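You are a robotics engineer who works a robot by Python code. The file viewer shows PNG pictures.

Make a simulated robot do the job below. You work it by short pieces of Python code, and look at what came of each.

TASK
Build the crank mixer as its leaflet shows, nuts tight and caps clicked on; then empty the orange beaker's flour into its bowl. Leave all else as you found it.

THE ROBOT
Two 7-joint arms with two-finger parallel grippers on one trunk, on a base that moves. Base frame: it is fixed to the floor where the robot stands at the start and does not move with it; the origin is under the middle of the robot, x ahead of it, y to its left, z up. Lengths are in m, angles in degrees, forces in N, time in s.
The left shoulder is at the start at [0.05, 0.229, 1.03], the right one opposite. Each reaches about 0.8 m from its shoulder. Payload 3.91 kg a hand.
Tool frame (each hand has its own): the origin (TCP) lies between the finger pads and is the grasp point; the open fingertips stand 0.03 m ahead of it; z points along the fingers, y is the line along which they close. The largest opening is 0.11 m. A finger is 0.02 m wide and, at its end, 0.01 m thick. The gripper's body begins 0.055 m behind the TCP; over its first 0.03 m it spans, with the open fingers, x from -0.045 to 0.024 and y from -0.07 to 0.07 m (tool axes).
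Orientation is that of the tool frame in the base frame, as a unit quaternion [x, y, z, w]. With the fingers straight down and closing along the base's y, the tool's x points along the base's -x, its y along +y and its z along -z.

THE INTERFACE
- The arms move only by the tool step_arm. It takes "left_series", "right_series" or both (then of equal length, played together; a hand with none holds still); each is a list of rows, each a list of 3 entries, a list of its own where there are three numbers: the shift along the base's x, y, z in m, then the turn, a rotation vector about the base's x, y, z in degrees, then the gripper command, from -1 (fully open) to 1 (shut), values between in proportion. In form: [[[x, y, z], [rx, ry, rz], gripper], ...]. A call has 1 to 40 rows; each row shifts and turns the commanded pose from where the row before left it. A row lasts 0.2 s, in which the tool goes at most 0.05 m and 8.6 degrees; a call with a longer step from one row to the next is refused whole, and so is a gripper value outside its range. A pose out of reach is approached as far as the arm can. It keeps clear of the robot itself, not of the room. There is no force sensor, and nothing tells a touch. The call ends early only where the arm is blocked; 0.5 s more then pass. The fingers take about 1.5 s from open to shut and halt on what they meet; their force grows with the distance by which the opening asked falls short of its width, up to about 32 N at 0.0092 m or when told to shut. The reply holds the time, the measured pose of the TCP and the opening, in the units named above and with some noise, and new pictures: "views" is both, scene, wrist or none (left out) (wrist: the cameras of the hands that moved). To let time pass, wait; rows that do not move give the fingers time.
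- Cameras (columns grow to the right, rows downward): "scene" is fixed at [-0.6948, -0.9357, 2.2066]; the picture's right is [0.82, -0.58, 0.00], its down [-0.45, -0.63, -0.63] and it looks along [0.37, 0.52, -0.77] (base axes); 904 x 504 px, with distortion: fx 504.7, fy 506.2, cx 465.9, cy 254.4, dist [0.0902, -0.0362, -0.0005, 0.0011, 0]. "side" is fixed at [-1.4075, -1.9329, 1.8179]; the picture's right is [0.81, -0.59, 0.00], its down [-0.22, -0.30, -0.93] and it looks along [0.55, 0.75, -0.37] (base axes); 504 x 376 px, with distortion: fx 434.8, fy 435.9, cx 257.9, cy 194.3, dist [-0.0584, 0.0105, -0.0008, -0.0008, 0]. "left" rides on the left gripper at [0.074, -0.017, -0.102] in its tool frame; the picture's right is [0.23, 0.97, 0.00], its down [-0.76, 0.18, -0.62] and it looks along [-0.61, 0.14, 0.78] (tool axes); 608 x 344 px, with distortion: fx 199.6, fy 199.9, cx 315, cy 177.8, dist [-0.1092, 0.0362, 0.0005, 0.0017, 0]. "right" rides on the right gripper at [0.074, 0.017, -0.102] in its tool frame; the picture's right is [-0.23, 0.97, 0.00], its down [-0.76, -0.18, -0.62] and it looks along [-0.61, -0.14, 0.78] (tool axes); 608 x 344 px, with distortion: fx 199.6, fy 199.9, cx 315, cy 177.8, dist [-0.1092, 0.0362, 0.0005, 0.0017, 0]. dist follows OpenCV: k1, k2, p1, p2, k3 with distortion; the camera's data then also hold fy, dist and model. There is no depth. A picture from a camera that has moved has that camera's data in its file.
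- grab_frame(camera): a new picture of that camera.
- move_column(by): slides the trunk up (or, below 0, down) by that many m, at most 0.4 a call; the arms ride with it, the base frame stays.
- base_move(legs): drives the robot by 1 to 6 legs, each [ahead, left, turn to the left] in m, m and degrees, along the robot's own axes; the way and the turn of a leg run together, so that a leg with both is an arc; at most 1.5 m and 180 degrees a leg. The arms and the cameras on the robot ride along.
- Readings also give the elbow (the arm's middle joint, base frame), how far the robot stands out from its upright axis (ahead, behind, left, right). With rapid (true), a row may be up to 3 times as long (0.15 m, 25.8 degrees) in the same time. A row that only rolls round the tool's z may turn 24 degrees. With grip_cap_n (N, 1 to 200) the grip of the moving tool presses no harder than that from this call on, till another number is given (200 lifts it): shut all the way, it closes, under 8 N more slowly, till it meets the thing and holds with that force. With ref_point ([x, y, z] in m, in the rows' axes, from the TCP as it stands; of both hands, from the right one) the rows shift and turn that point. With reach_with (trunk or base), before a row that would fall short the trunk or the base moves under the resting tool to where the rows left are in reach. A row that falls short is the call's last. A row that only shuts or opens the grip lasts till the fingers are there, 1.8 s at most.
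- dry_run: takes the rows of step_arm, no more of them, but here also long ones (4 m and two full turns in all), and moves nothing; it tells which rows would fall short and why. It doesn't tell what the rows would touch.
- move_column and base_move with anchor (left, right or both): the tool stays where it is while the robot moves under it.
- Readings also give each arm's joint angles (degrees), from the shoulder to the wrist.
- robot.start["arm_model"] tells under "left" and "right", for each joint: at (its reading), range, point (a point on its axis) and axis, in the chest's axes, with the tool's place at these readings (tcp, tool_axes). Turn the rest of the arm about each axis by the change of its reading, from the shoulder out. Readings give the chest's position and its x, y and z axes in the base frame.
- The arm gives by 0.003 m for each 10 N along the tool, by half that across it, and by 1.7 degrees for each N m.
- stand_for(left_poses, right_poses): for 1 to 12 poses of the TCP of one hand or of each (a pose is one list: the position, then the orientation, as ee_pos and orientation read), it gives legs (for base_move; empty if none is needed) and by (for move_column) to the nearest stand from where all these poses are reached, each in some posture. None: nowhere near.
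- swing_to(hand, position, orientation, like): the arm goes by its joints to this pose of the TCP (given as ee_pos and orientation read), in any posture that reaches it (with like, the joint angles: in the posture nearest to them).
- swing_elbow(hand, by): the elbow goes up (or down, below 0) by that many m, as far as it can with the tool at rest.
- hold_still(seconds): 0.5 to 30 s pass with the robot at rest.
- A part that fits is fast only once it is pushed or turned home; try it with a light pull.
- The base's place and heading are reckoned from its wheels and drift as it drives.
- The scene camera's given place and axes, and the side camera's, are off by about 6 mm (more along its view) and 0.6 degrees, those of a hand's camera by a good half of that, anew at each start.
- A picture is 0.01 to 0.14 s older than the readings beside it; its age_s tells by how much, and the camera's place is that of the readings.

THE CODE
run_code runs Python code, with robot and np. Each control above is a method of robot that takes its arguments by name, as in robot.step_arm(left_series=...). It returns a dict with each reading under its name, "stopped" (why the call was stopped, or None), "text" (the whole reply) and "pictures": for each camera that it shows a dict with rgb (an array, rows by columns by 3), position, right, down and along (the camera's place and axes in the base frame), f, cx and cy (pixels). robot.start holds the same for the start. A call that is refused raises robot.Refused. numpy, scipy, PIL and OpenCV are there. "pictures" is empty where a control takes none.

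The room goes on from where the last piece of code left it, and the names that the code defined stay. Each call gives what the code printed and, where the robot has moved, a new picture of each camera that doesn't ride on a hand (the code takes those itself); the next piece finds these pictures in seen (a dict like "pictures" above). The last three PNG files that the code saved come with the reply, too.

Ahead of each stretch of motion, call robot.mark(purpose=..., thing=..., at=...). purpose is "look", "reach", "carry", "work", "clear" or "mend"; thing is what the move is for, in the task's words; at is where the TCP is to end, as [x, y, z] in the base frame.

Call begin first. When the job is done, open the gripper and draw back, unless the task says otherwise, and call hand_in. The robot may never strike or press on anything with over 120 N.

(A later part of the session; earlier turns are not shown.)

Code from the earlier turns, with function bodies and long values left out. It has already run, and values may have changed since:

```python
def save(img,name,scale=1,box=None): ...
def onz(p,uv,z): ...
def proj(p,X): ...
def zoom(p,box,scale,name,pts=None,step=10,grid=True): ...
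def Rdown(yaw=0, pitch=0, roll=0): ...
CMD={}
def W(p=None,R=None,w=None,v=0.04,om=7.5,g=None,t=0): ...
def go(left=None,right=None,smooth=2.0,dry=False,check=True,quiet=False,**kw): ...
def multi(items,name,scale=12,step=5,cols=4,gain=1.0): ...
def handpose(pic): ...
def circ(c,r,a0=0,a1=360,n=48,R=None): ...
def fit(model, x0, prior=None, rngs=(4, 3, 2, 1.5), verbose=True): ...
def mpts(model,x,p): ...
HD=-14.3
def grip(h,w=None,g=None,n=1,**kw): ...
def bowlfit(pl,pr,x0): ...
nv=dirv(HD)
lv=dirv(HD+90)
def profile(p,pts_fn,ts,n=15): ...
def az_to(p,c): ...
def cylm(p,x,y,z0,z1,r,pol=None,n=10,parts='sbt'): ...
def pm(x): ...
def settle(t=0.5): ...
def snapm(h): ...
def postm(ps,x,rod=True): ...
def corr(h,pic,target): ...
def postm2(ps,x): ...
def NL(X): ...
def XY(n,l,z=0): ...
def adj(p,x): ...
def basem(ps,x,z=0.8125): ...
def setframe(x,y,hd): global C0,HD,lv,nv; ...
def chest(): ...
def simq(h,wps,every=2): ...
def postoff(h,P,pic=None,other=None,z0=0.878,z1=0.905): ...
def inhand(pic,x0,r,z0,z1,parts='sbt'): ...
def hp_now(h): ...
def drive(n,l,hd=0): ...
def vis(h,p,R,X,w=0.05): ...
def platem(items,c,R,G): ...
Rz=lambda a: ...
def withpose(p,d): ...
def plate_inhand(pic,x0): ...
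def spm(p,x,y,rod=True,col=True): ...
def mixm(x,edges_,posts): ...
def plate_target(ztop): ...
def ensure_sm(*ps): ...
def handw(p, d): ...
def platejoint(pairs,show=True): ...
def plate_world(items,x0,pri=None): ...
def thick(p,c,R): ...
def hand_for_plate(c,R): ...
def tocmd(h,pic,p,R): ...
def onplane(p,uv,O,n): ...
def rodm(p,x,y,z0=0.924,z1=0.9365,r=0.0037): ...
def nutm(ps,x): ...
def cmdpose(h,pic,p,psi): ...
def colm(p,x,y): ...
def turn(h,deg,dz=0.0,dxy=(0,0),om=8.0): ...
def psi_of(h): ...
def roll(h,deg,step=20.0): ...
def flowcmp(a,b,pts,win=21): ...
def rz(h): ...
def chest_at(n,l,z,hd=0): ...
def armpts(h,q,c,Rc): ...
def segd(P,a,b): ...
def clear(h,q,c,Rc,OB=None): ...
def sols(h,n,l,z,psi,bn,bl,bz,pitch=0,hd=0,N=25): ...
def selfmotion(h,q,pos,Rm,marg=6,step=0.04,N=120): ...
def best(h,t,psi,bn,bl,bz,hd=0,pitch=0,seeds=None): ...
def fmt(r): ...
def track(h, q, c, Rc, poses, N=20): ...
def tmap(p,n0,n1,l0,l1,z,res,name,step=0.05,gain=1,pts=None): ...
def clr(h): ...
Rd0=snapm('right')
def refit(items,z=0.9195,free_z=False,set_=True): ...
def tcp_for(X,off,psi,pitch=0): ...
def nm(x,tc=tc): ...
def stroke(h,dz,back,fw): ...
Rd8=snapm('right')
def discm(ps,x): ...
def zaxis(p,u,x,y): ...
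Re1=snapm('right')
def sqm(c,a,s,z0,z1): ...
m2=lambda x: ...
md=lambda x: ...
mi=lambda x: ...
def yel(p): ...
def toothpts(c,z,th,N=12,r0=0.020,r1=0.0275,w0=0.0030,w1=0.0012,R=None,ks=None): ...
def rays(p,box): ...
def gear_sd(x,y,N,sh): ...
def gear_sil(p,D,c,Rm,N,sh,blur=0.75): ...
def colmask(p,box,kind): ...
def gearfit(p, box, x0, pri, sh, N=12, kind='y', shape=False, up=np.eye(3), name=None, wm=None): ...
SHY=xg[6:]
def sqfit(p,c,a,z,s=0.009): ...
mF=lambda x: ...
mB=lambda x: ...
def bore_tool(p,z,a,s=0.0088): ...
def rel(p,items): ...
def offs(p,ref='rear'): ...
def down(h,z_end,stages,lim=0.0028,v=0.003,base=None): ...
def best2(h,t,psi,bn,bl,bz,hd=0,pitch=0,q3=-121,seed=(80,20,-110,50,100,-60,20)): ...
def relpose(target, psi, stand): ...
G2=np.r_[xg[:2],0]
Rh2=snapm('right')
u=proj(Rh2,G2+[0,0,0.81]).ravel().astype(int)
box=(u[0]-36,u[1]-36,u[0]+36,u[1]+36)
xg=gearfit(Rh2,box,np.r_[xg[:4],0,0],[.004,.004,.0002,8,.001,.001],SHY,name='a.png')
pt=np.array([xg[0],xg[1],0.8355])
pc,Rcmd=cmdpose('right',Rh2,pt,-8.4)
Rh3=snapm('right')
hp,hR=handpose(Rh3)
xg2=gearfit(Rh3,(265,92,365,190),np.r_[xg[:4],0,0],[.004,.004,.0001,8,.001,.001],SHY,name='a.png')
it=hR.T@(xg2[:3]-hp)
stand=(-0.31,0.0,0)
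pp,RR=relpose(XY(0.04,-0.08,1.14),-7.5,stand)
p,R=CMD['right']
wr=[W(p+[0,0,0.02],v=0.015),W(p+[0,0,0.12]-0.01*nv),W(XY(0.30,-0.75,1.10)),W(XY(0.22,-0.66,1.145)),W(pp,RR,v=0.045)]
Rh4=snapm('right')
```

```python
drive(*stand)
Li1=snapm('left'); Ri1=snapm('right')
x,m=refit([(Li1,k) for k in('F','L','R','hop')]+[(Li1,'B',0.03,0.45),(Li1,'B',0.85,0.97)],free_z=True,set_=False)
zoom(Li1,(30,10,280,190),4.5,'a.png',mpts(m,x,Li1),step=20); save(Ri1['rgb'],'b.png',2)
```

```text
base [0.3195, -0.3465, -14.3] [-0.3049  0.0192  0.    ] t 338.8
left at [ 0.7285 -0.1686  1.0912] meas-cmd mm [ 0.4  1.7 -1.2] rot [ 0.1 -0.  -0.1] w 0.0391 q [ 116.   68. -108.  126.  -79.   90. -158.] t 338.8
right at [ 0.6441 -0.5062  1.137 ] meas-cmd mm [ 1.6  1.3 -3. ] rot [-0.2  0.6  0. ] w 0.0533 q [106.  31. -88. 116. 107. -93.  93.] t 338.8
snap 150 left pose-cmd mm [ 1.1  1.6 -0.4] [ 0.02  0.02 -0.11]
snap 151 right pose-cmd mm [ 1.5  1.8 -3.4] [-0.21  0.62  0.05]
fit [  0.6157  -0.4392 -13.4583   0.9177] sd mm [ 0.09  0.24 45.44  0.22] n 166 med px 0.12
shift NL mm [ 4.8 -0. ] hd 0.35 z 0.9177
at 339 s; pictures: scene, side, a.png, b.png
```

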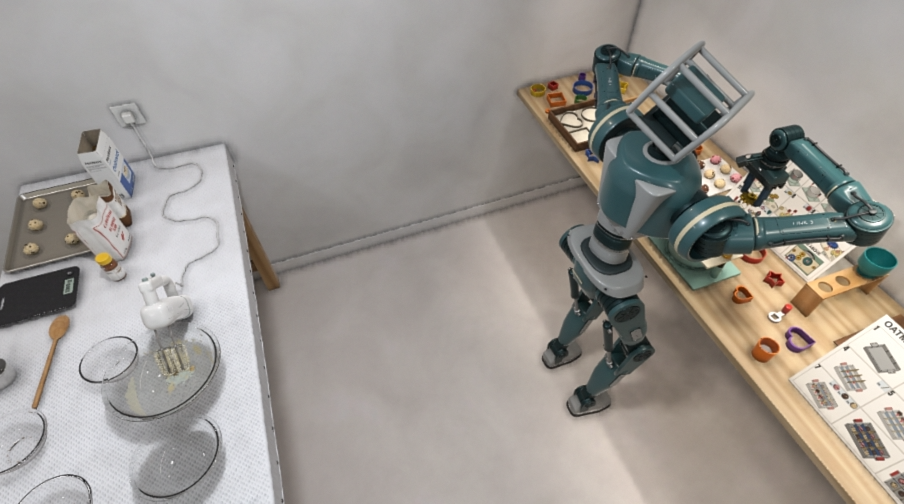

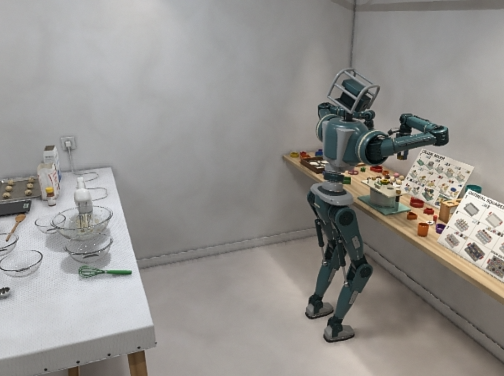

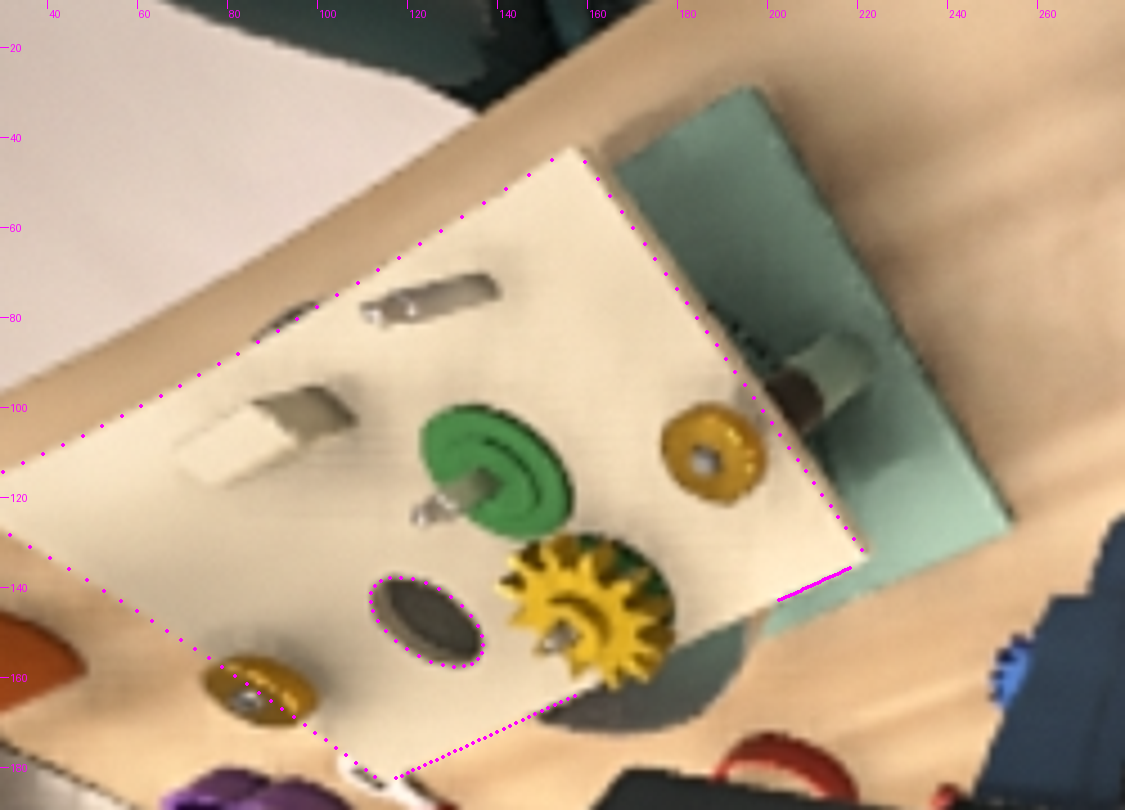

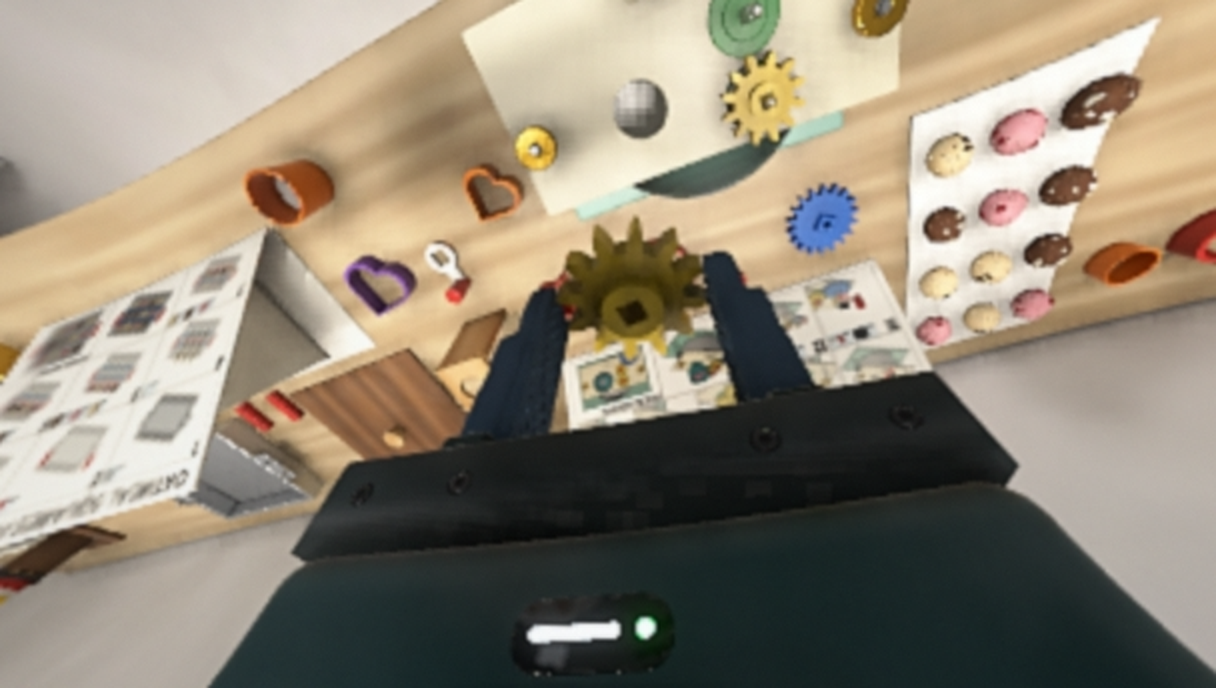

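```python
setframe(*x[:3])
xr,mr=refit([(Ri1,'F',0.03,0.2),(Ri1,'R'),(Ri1,'L',0.6,0.97),(Ri1,'B',0.03,0.45),(Ri1,'B',0.8,0.97),(Ri1,'hop')],free_z=True)
HB=XY(0.0241,0.0393); HF=XY(-0.0239,0.0394)
u=proj(Ri1,HB+[0,0,0.935]).ravel().astype(int); box=(u[0]-28,max(0,u[1]-30),u[0]+28,u[1]+30)
x1=gearfit(Ri1,box,[HB[0],HB[1],0.929,HD+7.5,0,0],[.004,.004,.0005,8,.001,.001],SHY,name='a.png'); print(NL(x1[:3]),x1[3]-HD)
GO=np.array([-0.0004,0.0001,0.034])
pt=tcp_for(HF+[0,0,1.0],GO,-7.5)
go(right=[W(pt+[0,0,0.03]-0.01*lv,Rdown(HD-7.5),v=0.04),W(pt+[0,0,0.012],v=0.015),W(pt,v=0.008)])
Ri2=snapm('right'); save(Ri2['rgb'],'b.png',2)
```

```text
fit [  0.6162  -0.4382 -13.6398   0.918 ] sd mm [ 0.08  0.09 43.12  0.21] n 161 med px 0.13
shift NL mm [0.3 1. ] hd -0.18 z 0.918
gear [ 0.6505 -0.4053  0.9184 -5.9888  0.0007 -0.0007] sd [0.0001 0.0001 0.0004 0.1093 0.001  0.001 ] rms 0.408
[0.0256 0.0401 0.9184] 7.650915601220695
right at [ 0.602  -0.3956  1.0322] meas-cmd mm [ 0.1 -1.4 -1.8] rot [-0.1  0.5 -0.1] w 0.0533 q [ 97.  10. -97. 118.  94. -82. 114.] t 340.9
snap 152 right pose-cmd mm [ 0.8 -0.8 -2.2] [-0.13  0.52 -0.01]
at 341 s; pictures: scene, side, a.png, b.png
```

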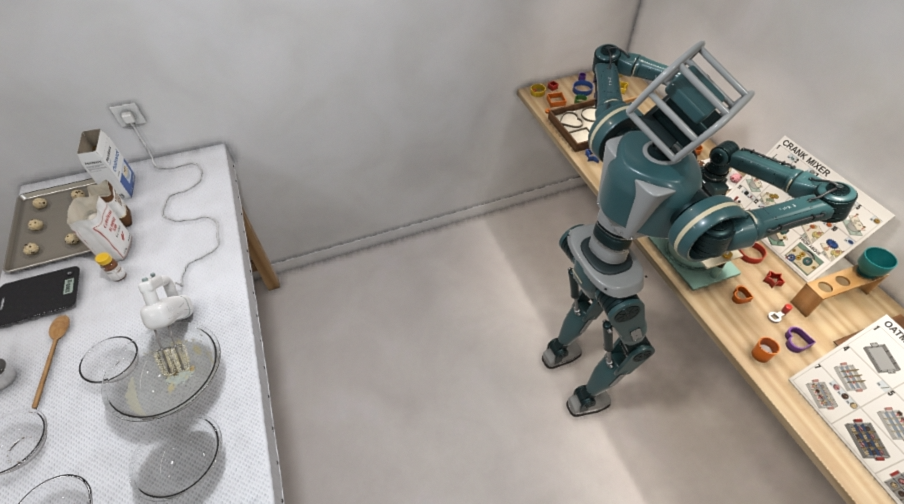

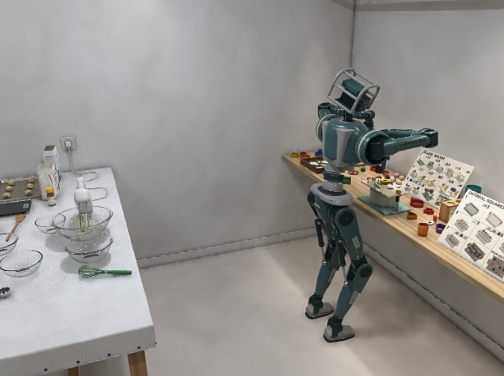

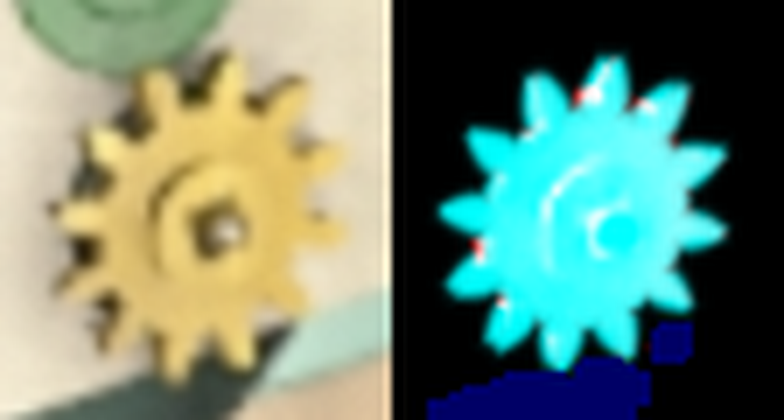

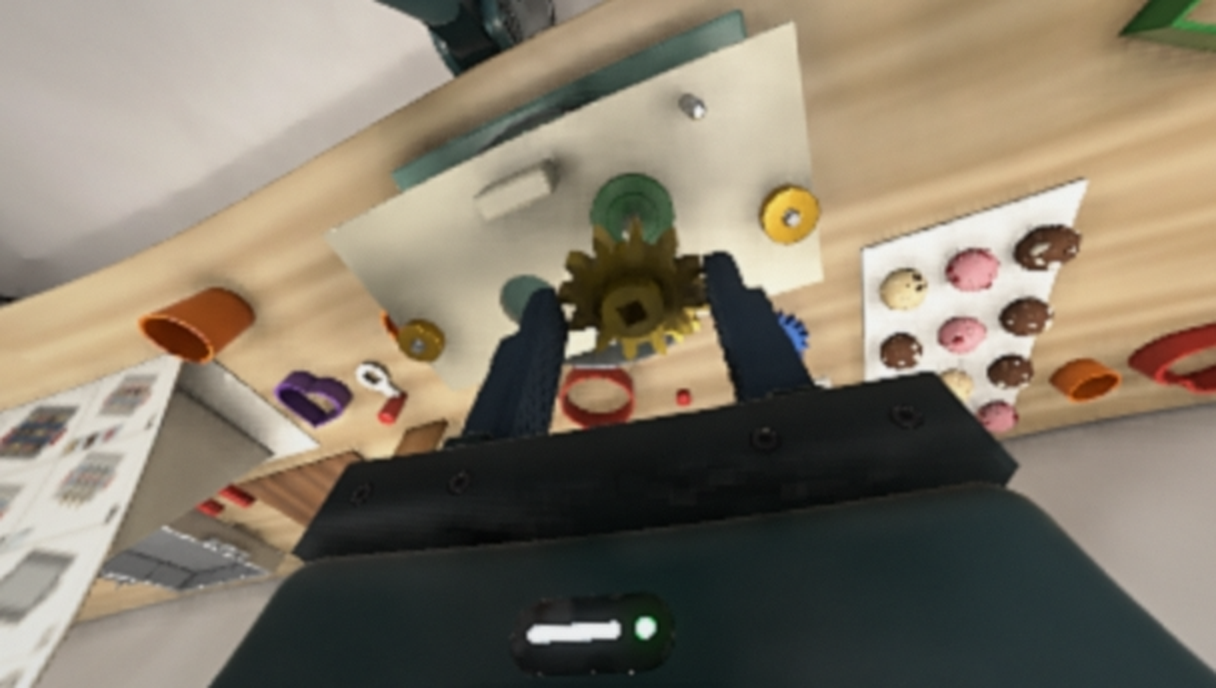

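```python
PL_it=lambda p:[(p,'F',0.03,0.97),(p,'R',0.03,0.45),(p,'L',0.03,0.5),(p,'L',0.85,0.97)]
xr,mr=refit(PL_it(Ri2)+[(Ri2,'B',0.75,0.97)],free_z=True,set_=False)
mB=lambda x:[(Ri2,circ([x[0],x[1],xr[3]+0.0015],0.0227,az_to(Ri2,HF)-100,az_to(Ri2,HF)+100,24))]
xF=fit(mB,[HF[0],HF[1]],[.003,.003],(3,2,1.5)); SF=np.r_[xF,0]
offF=Rz(xr[2]).T@(SF-np.r_[xr[:2],0]); print('shaft in plate',offF)
b=bore_tool(Ri2,0.0158,-15); GO=np.array([b[0],b[1],0.034])
pt=tcp_for(SF+[0,0,0.9615],GO,-7.5); pc,Rcmd=cmdpose('right',Ri2,pt,-7.5)
go(right=[W(pc+[0,0,0.012],Rcmd,v=0.01),W(pc,v=0.005)],smooth=1.5)
def offs2(p,off,items=None,G=None):
    xr,mr=refit(items or PL_it(p),free_z=True,set_=False); hp,hR=handpose(p)
    S=np.r_[xr[:2],0]+Rz(xr[2])@off; g=hp+hR@(GO if G is None else G); d=g-S; print('part-target mm n,l',round(d@nv*1000,1),round(d@lv*1000,1),'z',g[2].round(4)); return d
Ri3=snapm('right'); d=offs2(Ri3,offF)
xF3=fit(lambda x:[(Ri3,circ([x[0],x[1],0.9199],0.0227,az_to(Ri3,HF)-50,az_to(Ri3,HF)+50,16))],[HF[0],HF[1]],[.003,.003],(3,2,1.5)); hp,hR=handpose(Ri3); print(((hp+hR@GO)[:2]-xF3)@nv[:2],((hp+hR@GO)[:2]-xF3)@lv[:2])
save(Ri3['rgb'],'b.png',2)
```

```text
fit [  0.6153  -0.4384 -13.7629   0.9188] sd mm [ 0.09  0.07 51.85  0.14] n 121 med px 0.13
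shift NL mm [-0.9 -0.4] hd -0.12 z 0.9188
fit [ 0.6013 -0.3945] sd mm [0.16 0.15] n 24 med px 0.12
shaft in plate [-0.024   0.0393  0.    ]
fit [ -0.0003   0.0001 -13.4703   0.0085] sd mm [   0.13    0.12 2635.42    0.17] n 20 med px 0.11
right at [ 0.6004 -0.3935  0.9957] meas-cmd mm [ 0.2  0.2 -2. ] rot [-0.2  0.3  0.2] w 0.0533 q [  94.    9. -102.  118.   88.  -78.  116.] t 342.5
snap 153 right pose-cmd mm [ 0.1  0.6 -2.1] [-0.21  0.36  0.09]
fit [  0.6148  -0.4374 -13.5226   0.9193] sd mm [ 0.08  0.06 46.46  0.1 ] n 120 med px 0.13
shift NL mm [-1.6  0.5] hd 0.12 z 0.9193
part-target mm n,l -0.1 0.4 z 0.9616
fit [ 0.601  -0.3939] sd mm [0.17 0.21] n 16 med px 0.12
-0.0004969282340720103 0.0006358484630393194
at 343 s; pictures: scene, side, b.png
```

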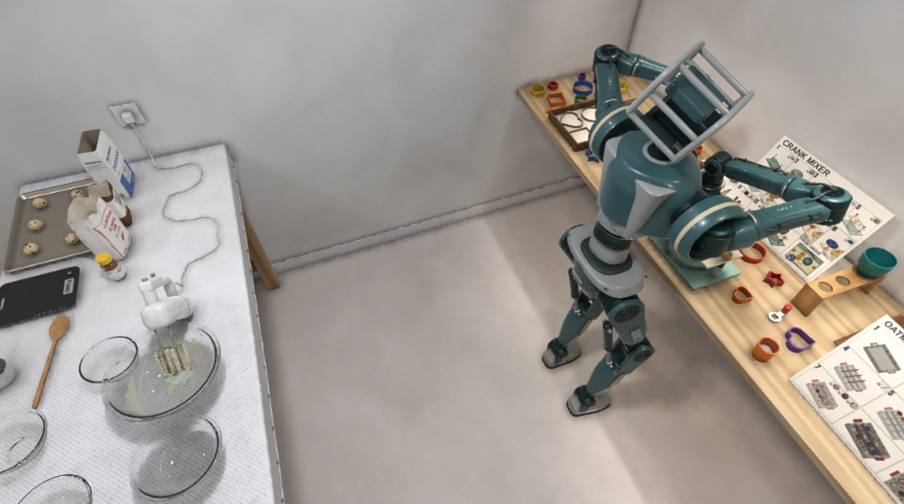

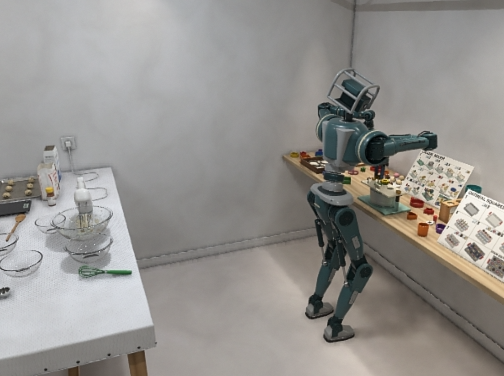

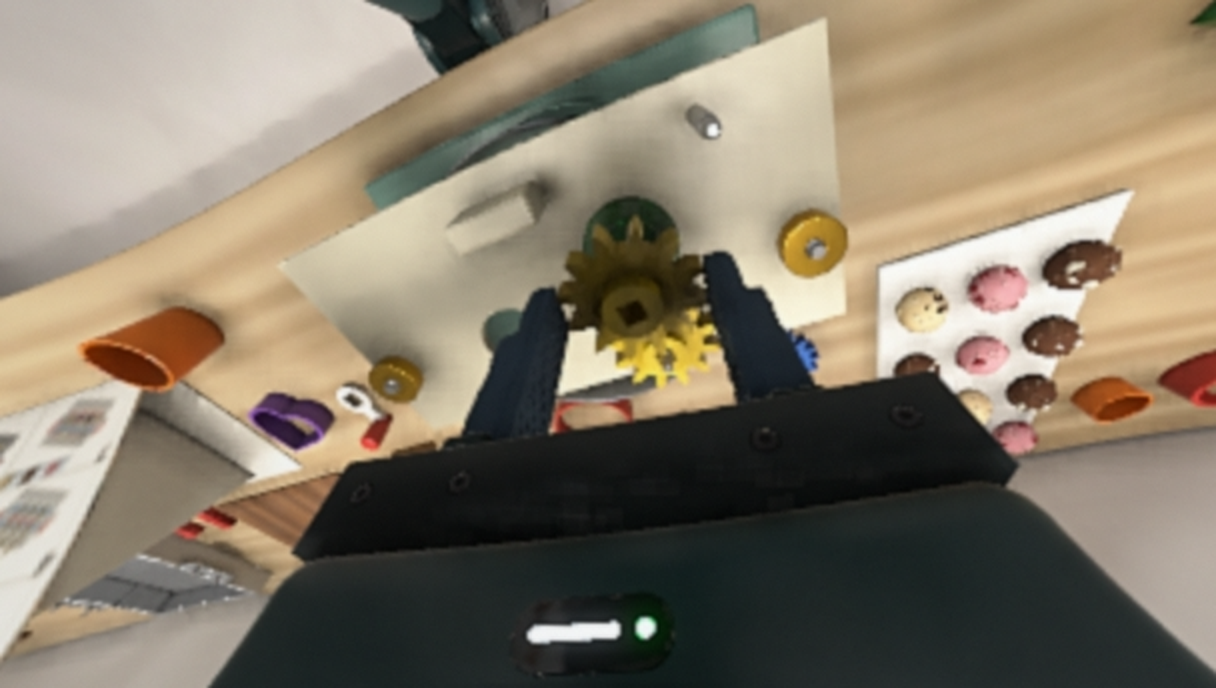

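```python
ok=down('right',0.961,[0.011,0.009,0.007],base=-0.001,lim=0.003)
Ri4=snapm('right'); d=offs2(Ri4,offF)
if ok:
    ok=down('right',0.961,[0.010],base=0,lim=0.003); Ri4=snapm('right'); d=offs2(Ri4,offF)
Li4=snapm('left')
multi([(Ri4,(265,95,385,215)),(Li4,(100,85,190,175))],'b.png',scale=6,step=10,gain=1.4)
```

```text
right at [ 0.6006 -0.393   0.9858] meas-cmd mm [ 0.4  0.7 -0.9] rot [-0.2  0.3  0.2] w 0.0533 q [  93.    9. -103.  118.   87.  -78.  116.] t 343.7
right at [ 0.6008 -0.3928  0.9771] meas-cmd mm [ 0.6  0.9 -0.6] rot [-0.2  0.3  0.2] w 0.0533 q [  92.    9. -104.  117.   85.  -77.  116.] t 344.8
right at [ 0.6014 -0.3928  0.9692] meas-cmd mm [ 1.2  0.9 -1.5] rot [-0.2  0.3  0.2] w 0.0533 q [  91.    9. -105.  117.   84.  -76.  116.] t 345.8
snap 154 right pose-cmd mm [ 0.8  1.4 -1.9] [-0.2   0.36  0.08]
fit [  0.6152  -0.4378 -13.6263   0.9188] sd mm [ 0.07  0.06 42.14  0.08] n 120 med px 0.12
shift NL mm [-1.1  0.2] hd 0.01 z 0.9188
part-target mm n,l -0.1 1.6 z 0.9348
right at [ 0.6004 -0.3937  0.9621] meas-cmd mm [0.2 0.  1.1] rot [-0.2  0.2  0.2] w 0.0533 q [  91.    8. -106.  117.   83.  -76.  116.] t 347.0
snap 155 right pose-cmd mm [0.2 0.9 0.9] [-0.19  0.26  0.12]
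fit [  0.6151  -0.4377 -13.5011   0.9187] sd mm [ 0.07  0.05 39.7   0.08] n 119 med px 0.13
shift NL mm [-1.2  0.2] hd 0.14 z 0.9187
part-target mm n,l -0.3 1.1 z 0.9279
snap 156 left pose-cmd mm [0.9 1.5 0.6] [ 0.07 -0.02 -0.12]
at 347 s; pictures: scene, side, b.png
```

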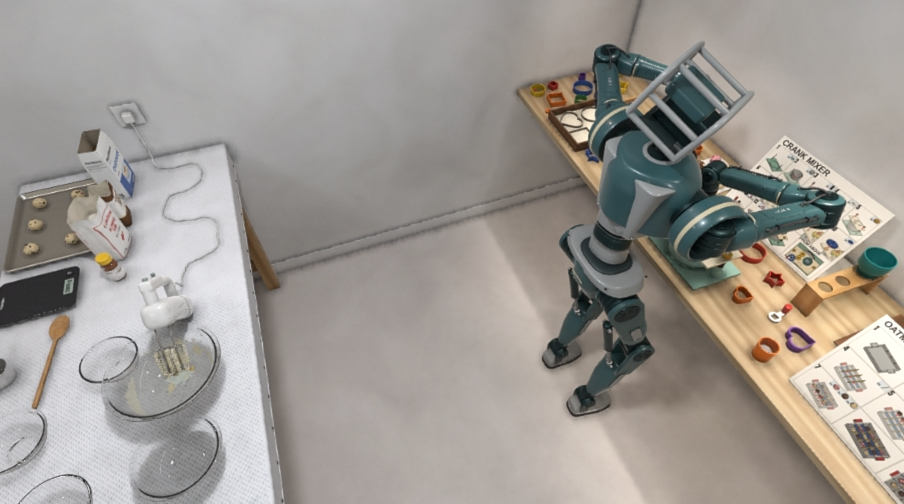

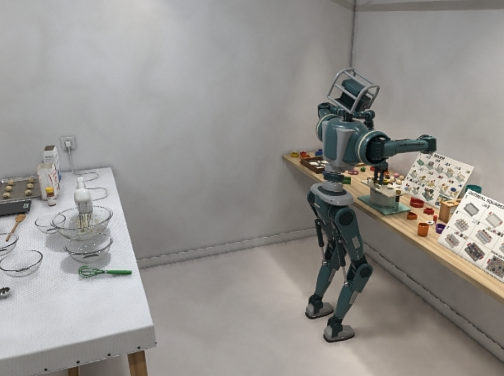

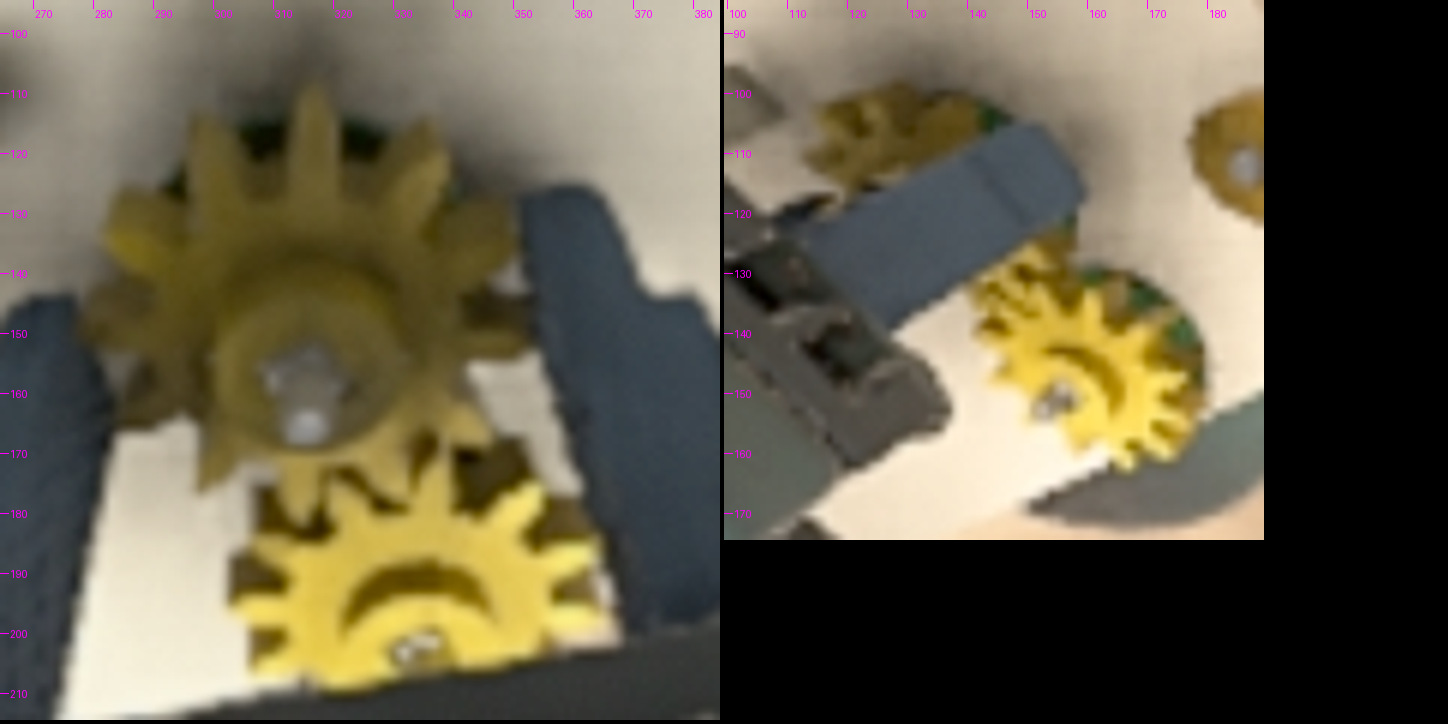

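```python
print('cap',NL(onz(Ri2,(342,199),0.81)))
print('leaflet foot',NL(onz(Ri1,(438,131),0.803)),NL(onz(Ri1,(282,181),0.803)))
multi([(Ri2,(325,185,360,215)),(Rd0,(180,58,215,90)),(Rd8,(520,45,565,85)),(Re1,(540,35,590,75))],'a.png',scale=12,cols=2)
save(np.rot90(Re1['rgb'][110:240,480:608],2).copy(),'b.png',7)
```

```text
cap [0.2249 0.0086 0.81  ]
leaflet foot [0.2625 0.1727 0.803 ] [ 0.2733 -0.2487  0.803 ]
at 347 s; pictures: a.png, b.png
```

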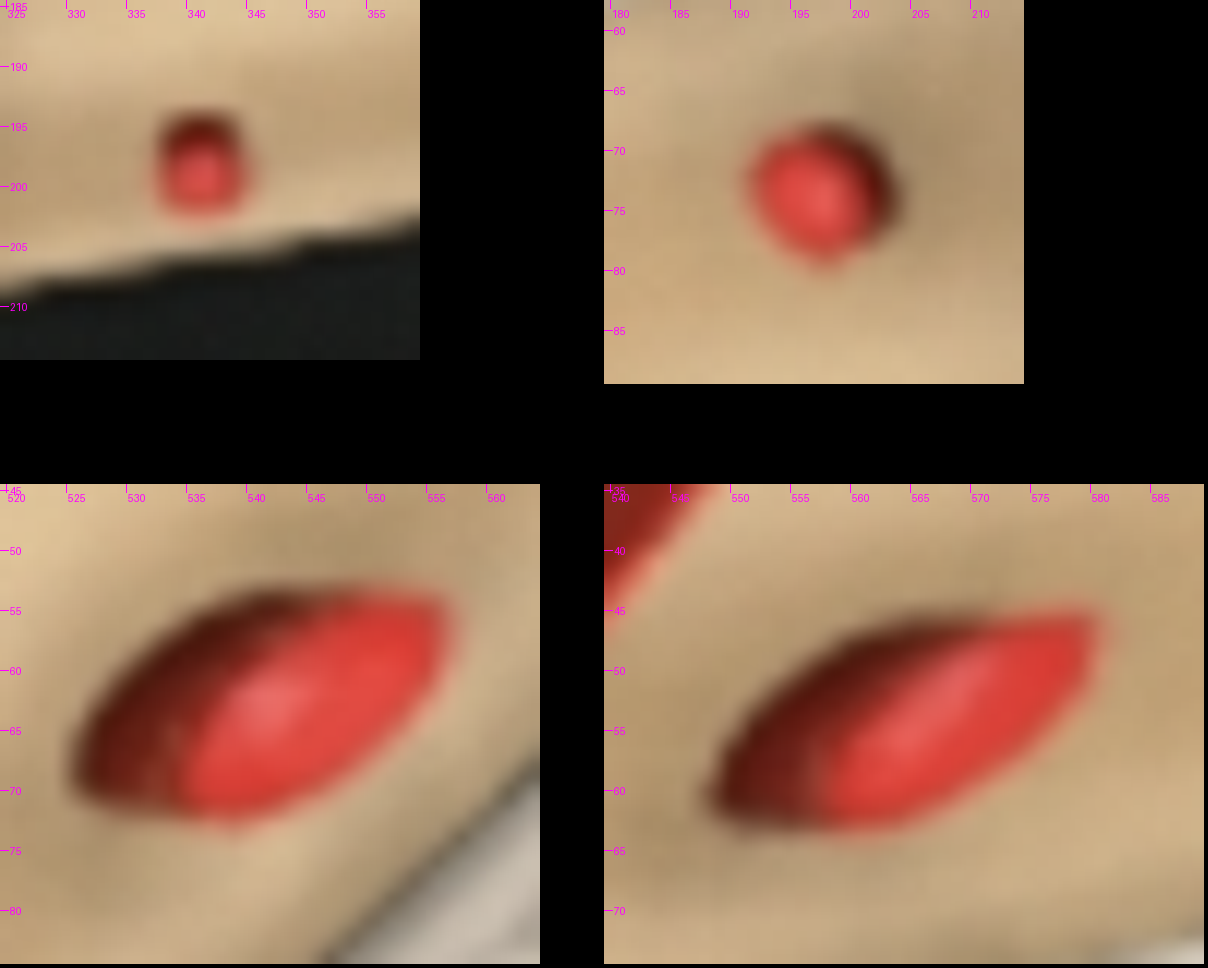

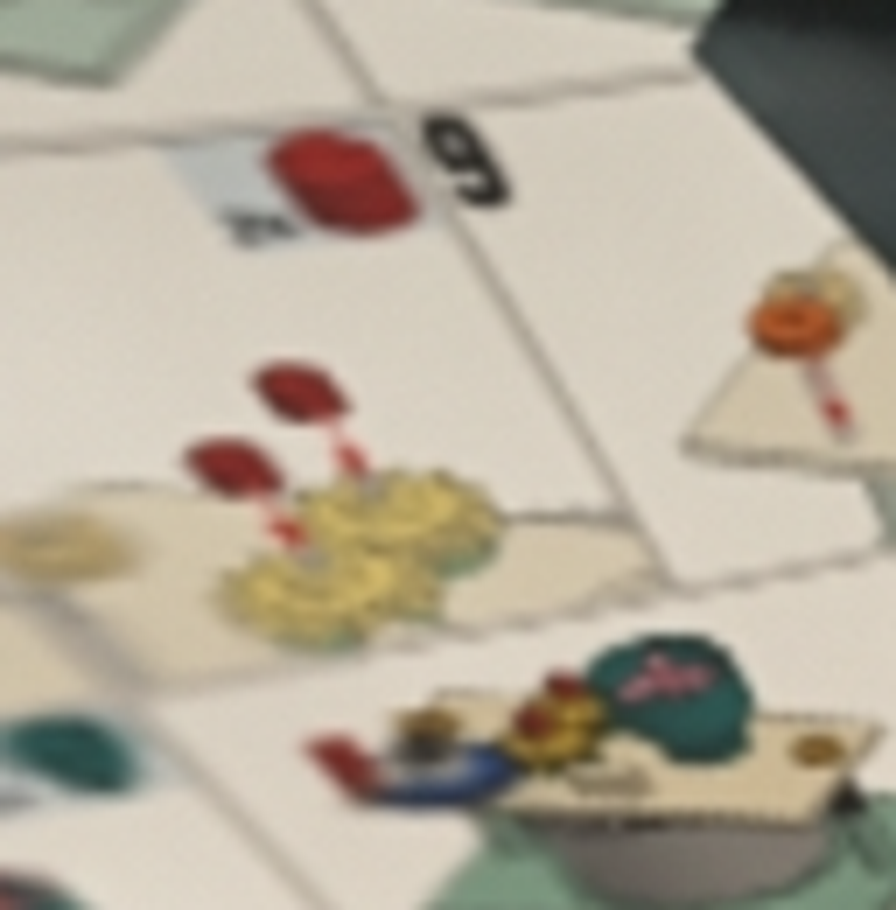

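```python
K1=XY(0.2249,0.0086)
robot.mark(purpose='reach',thing='first red cap',at=(K1+[0,0,0.8345]).tolist())
p,R=CMD['right']
wr=[W(p+[0,0,0.001],w=0.065,t=2),W(p+[0,0,0.025],v=0.015),W(p+[0,0,0.055],v=0.03),W(XY(0.13,0.02,1.01),Rdown(HD),w=0.04,v=0.048),W(XY(0.215,0.01,0.95),w=0.034,v=0.04),W(K1+[0,0,0.90],v=0.025),W(K1+[0,0,0.875],v=0.012)]
simq('right',wr,3)
go(right=wr)
Rj1=snapm('right'); save(Rj1['rgb'],'a.png',2)
Lj1=snapm('left'); zoom(Lj1,(100,85,190,175),8,'b.png')
```

```text
[-0.026  0.039  0.961] [  88.   10. -104.  117.   81.  -78.  116.] elbow [ 0.05 -0.25  1.21] 0.0
[-0.026  0.039  0.965] [  87.   10. -102.  117.   81.  -80.  116.] elbow [ 0.05 -0.25  1.21] 0.0
[-0.008  0.037  1.011] [ 93.  12. -98. 116.  89. -82. 111.] elbow [ 0.04 -0.26  1.24] 0.0
[0.122 0.021 1.006] [ 91.  14. -98.  93.  91. -83.  79.] elbow [ 0.04 -0.27  1.23] 0.0
[0.212 0.01  0.945] [ 82.   7. -96.  66.  86. -80.  59.] elbow [ 0.04 -0.23  1.19] 0.0
[0.225 0.009 0.887] [ 75.   4. -94.  56.  80. -77.  54.] elbow [ 0.04 -0.22  1.15] 0.0
[0.225 0.009 0.875] [ 72.   3. -92.  55.  77. -78.  53.] elbow [ 0.03 -0.21  1.13] 0.0
right at [ 0.8371 -0.4815  0.8731] meas-cmd mm [ 0.3  1.4 -1.9] rot [-0.5  0.4  0.2] w 0.0341 q [  78.    1. -106.   53.   90.  -71.   53.] t 350.8
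snap 157 right pose-cmd mm [ 0.8  2.1 -2.5] [-0.5   0.43  0.19]
snap 158 left pose-cmd mm [1.3 1.5 0.6] [ 0.07 -0.01 -0.11]
at 351 s; pictures: scene, side, a.png, b.png
```

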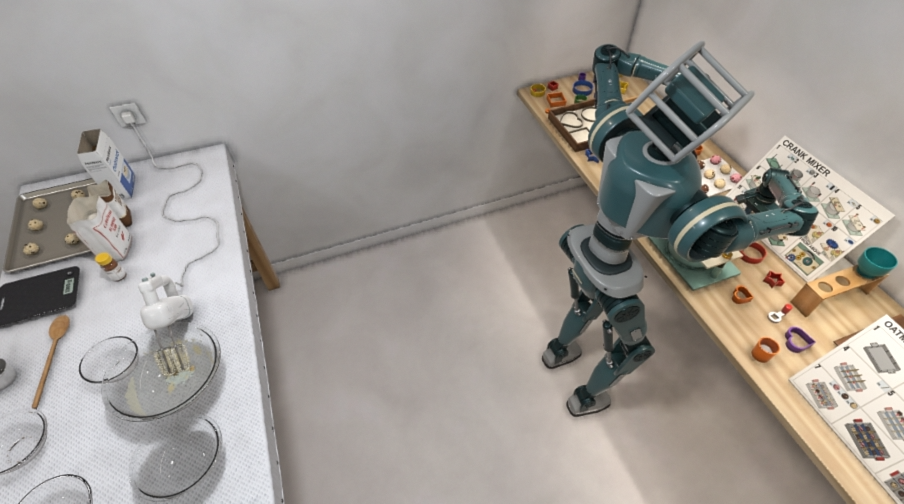

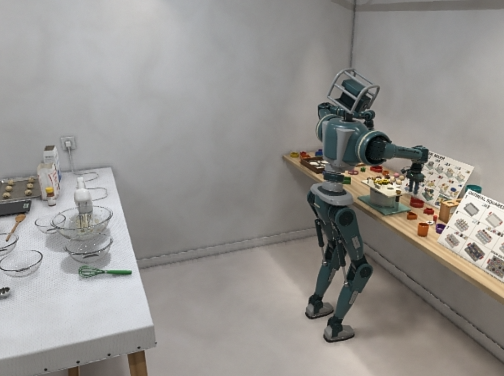

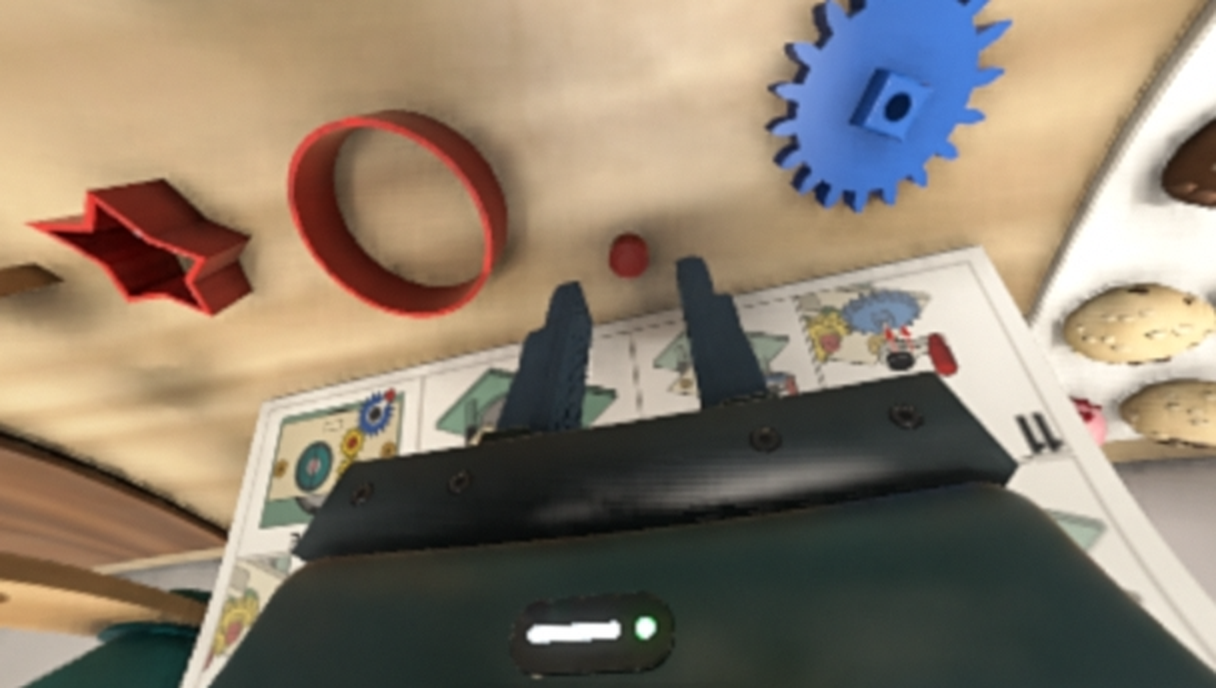

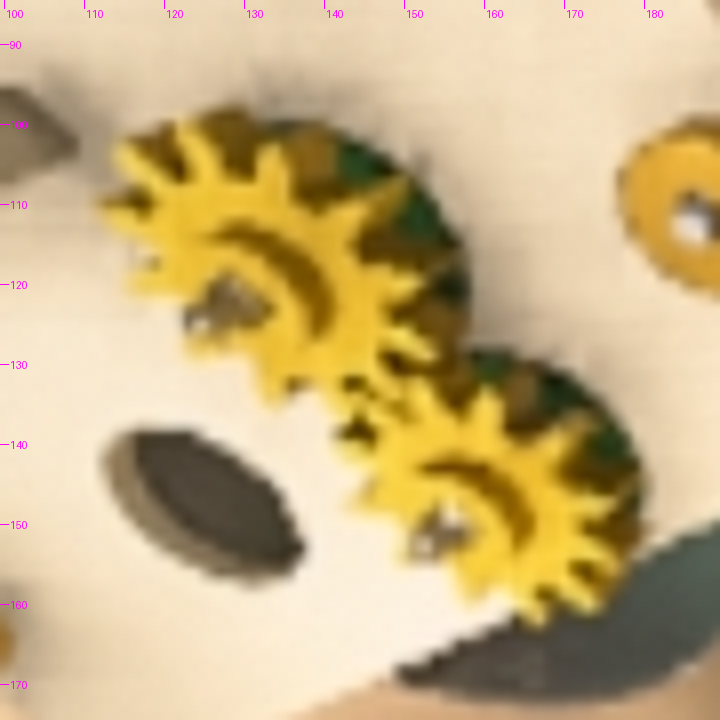

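```python
X0=onz(Rj1,(314.5,128),0.808)
mc=lambda x:cylm(Rj1,x[0],x[1],0.802,x[2],x[3],parts='bt',n=14)+cylm(Rj1,x[0],x[1],0.802,x[2],x[3],parts='s',n=3)
xc=fit(mc,[X0[0],X0[1],0.814,0.009],[.003,.003,.004,.002],(3,2,1.5)); print(NL(xc[:3]))
out=[(Rj1,(295,108,335,148),mpts(mc,xc,Rj1))]
for p,box in((Rd8,(520,45,565,85)),(Re1,(540,35,590,75))):
    u=np.array([(box[0]+box[2])/2,(box[1]+box[3])/2-2]); X=onz(p,u,0.808)
    m=lambda x:cylm(p,x[0],x[1],0.802,x[2],x[3],parts='sbt',n=10)
    x=fit(m,[X[0],X[1],0.814,0.009],[.005,.005,.004,.002],(5,3,2,1.5)); out.append((p,box,mpts(m,x,p)))
multi(out,'a.png',scale=10,gain=1.3)
```

```text
fit [ 0.8377 -0.4832  0.8116  0.0087] sd mm [0.26 0.17 1.   0.19] n 34 med px 0.08
[0.2259 0.0085 0.8116]
fit [ 0.8306 -0.4859  0.8124  0.0088] sd mm [0.29 0.09 0.4  0.1 ] n 40 med px 0.12
fit [ 0.8314 -0.4877  0.8126  0.0086] sd mm [0.19 0.27 0.41 0.11] n 40 med px 0.12
at 351 s; pictures: a.png
```

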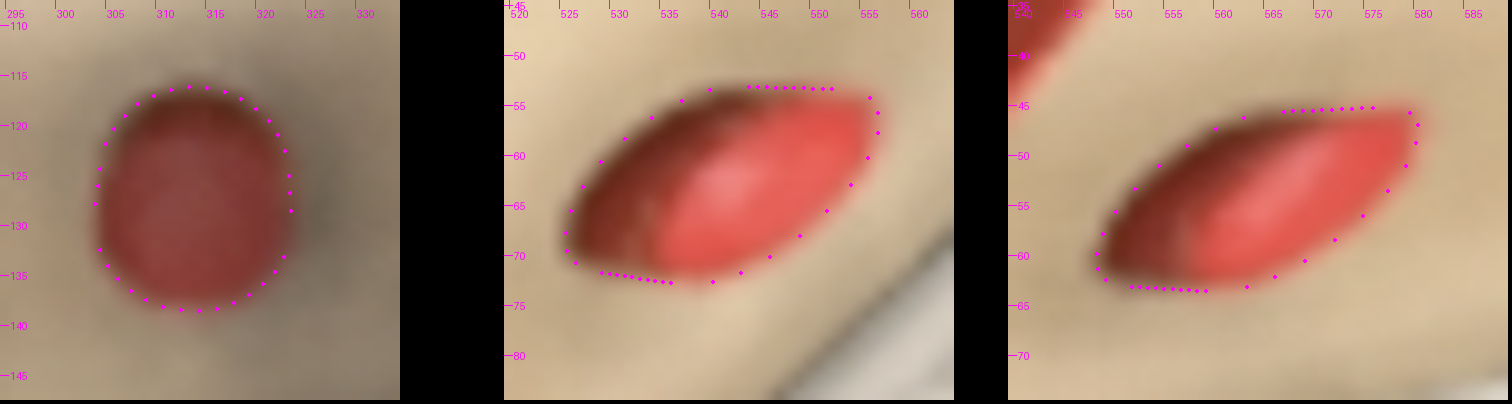

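```python
pt=np.array([xc[0],xc[1],0.8338]); pc,Rcmd=cmdpose('right',Rj1,pt,0)
go(right=[W(pc+[0,0,0.010],Rcmd,w=0.028,v=0.014),W(pc,v=0.005)],smooth=1.5)
Rj2=snapm('right'); hp,hR=handpose(Rj2)
mc=lambda x:cylm(Rj2,x[0],x[1],0.802,0.8125,0.0087,parts='bt',n=14)
xc2=fit(mc,xc[:2],[.003,.003],(3,2,1.5)); it=hR.T@(np.r_[xc2,0.802]-hp); print(it*1000)
zoom(Rj2,(285,120,345,175),12,'a.png',mpts(mc,xc2,Rj2))
```

```text
right at [ 0.8372 -0.483   0.8336] meas-cmd mm [ 0.2  2.4 -2.7] rot [-0.3  0.4  0.4] w 0.0288 q [  74.    0. -106.   48.   88.  -68.   50.] t 352.3
snap 159 right pose-cmd mm [ 0.   2.4 -2.9] [-0.2   0.42  0.3 ]
fit [ 0.8363 -0.4818] sd mm [0.11 0.13] n 28 med px 0.25
[ 0.8953  0.7828 31.401 ]
at 352 s; pictures: scene, side, a.png
```

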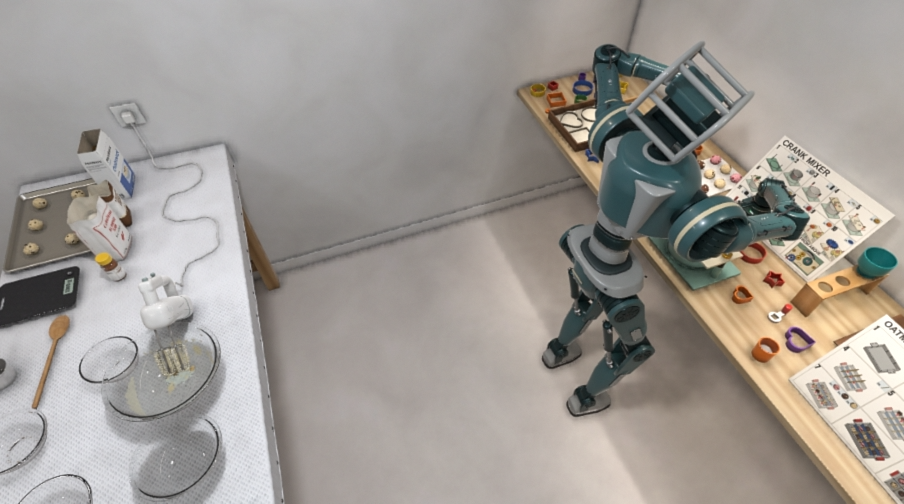

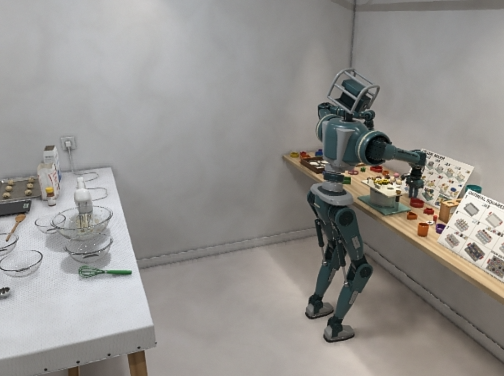

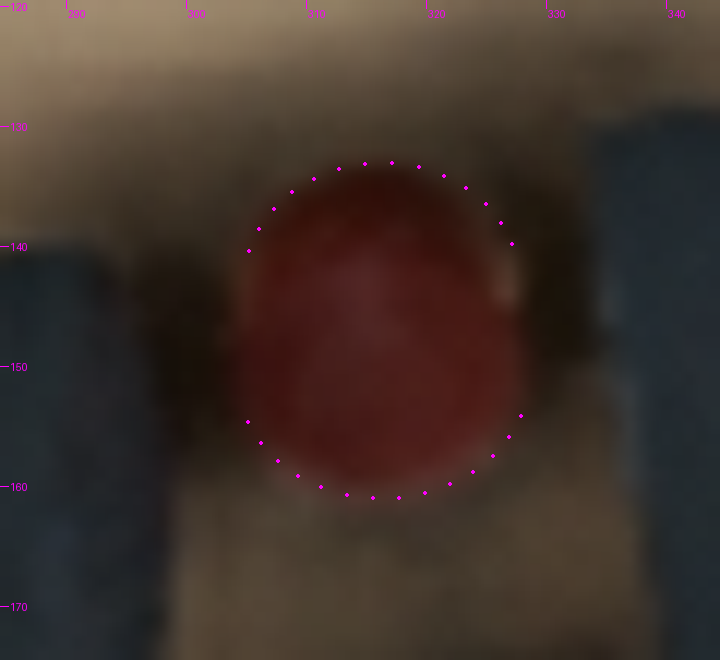

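```python
grip('right',g=1)
robot.mark(purpose='carry',thing='first red cap',at=(HB+[0,0,0.979]).tolist())
p,R=CMD['right']
wr=[W(p+[0,0,0.02],v=0.015),W(p+[0,0,0.10]-0.012*nv),W(XY(0.13,0.025,1.02),v=0.045),W(HB+[0,0,1.03]+0.012*nv,v=0.04),W(HB+[0,0,1.025],v=0.012),W(HB+[0,0,1.015],v=0.008)]
go(right=wr)
Rj3=snapm('right'); Lj3=snapm('left'); save(Rj3['rgb'],'a.png',2)
xi,pts=inhand(Rj3,[0.0009,0],0.0087,0.0314,0.0209,parts='bt')
multi([(Rj3,(280,60,350,170),pts),(Lj3,(100,100,190,190))],'b.png',scale=7,step=10,gain=1.3)
```

```text
right at [ 0.8372 -0.483   0.8336] meas-cmd mm [ 0.2  2.4 -2.7] rot [-0.3  0.4  0.4] w 0.0168 q [  74.    0. -106.   48.   88.  -68.   50.] t 353.1
right at [ 0.6492 -0.4049  1.0122] meas-cmd mm [ 0.3  0.8 -2.8] rot [-0.3  0.4  0.4] w 0.0168 q [  95.   11. -100.  110.   92.  -79.   98.] t 356.1
snap 160 right pose-cmd mm [ 0.1  1.5 -2.8] [-0.23  0.44  0.33]
snap 161 left pose-cmd mm [1.3 1.5 0.5] [ 0.07 -0.   -0.12]
fit [0.0007 0.0001] sd mm [0.11 0.16] n 24 med px 0.23
at 356 s; pictures: scene, side, a.png, b.png
```

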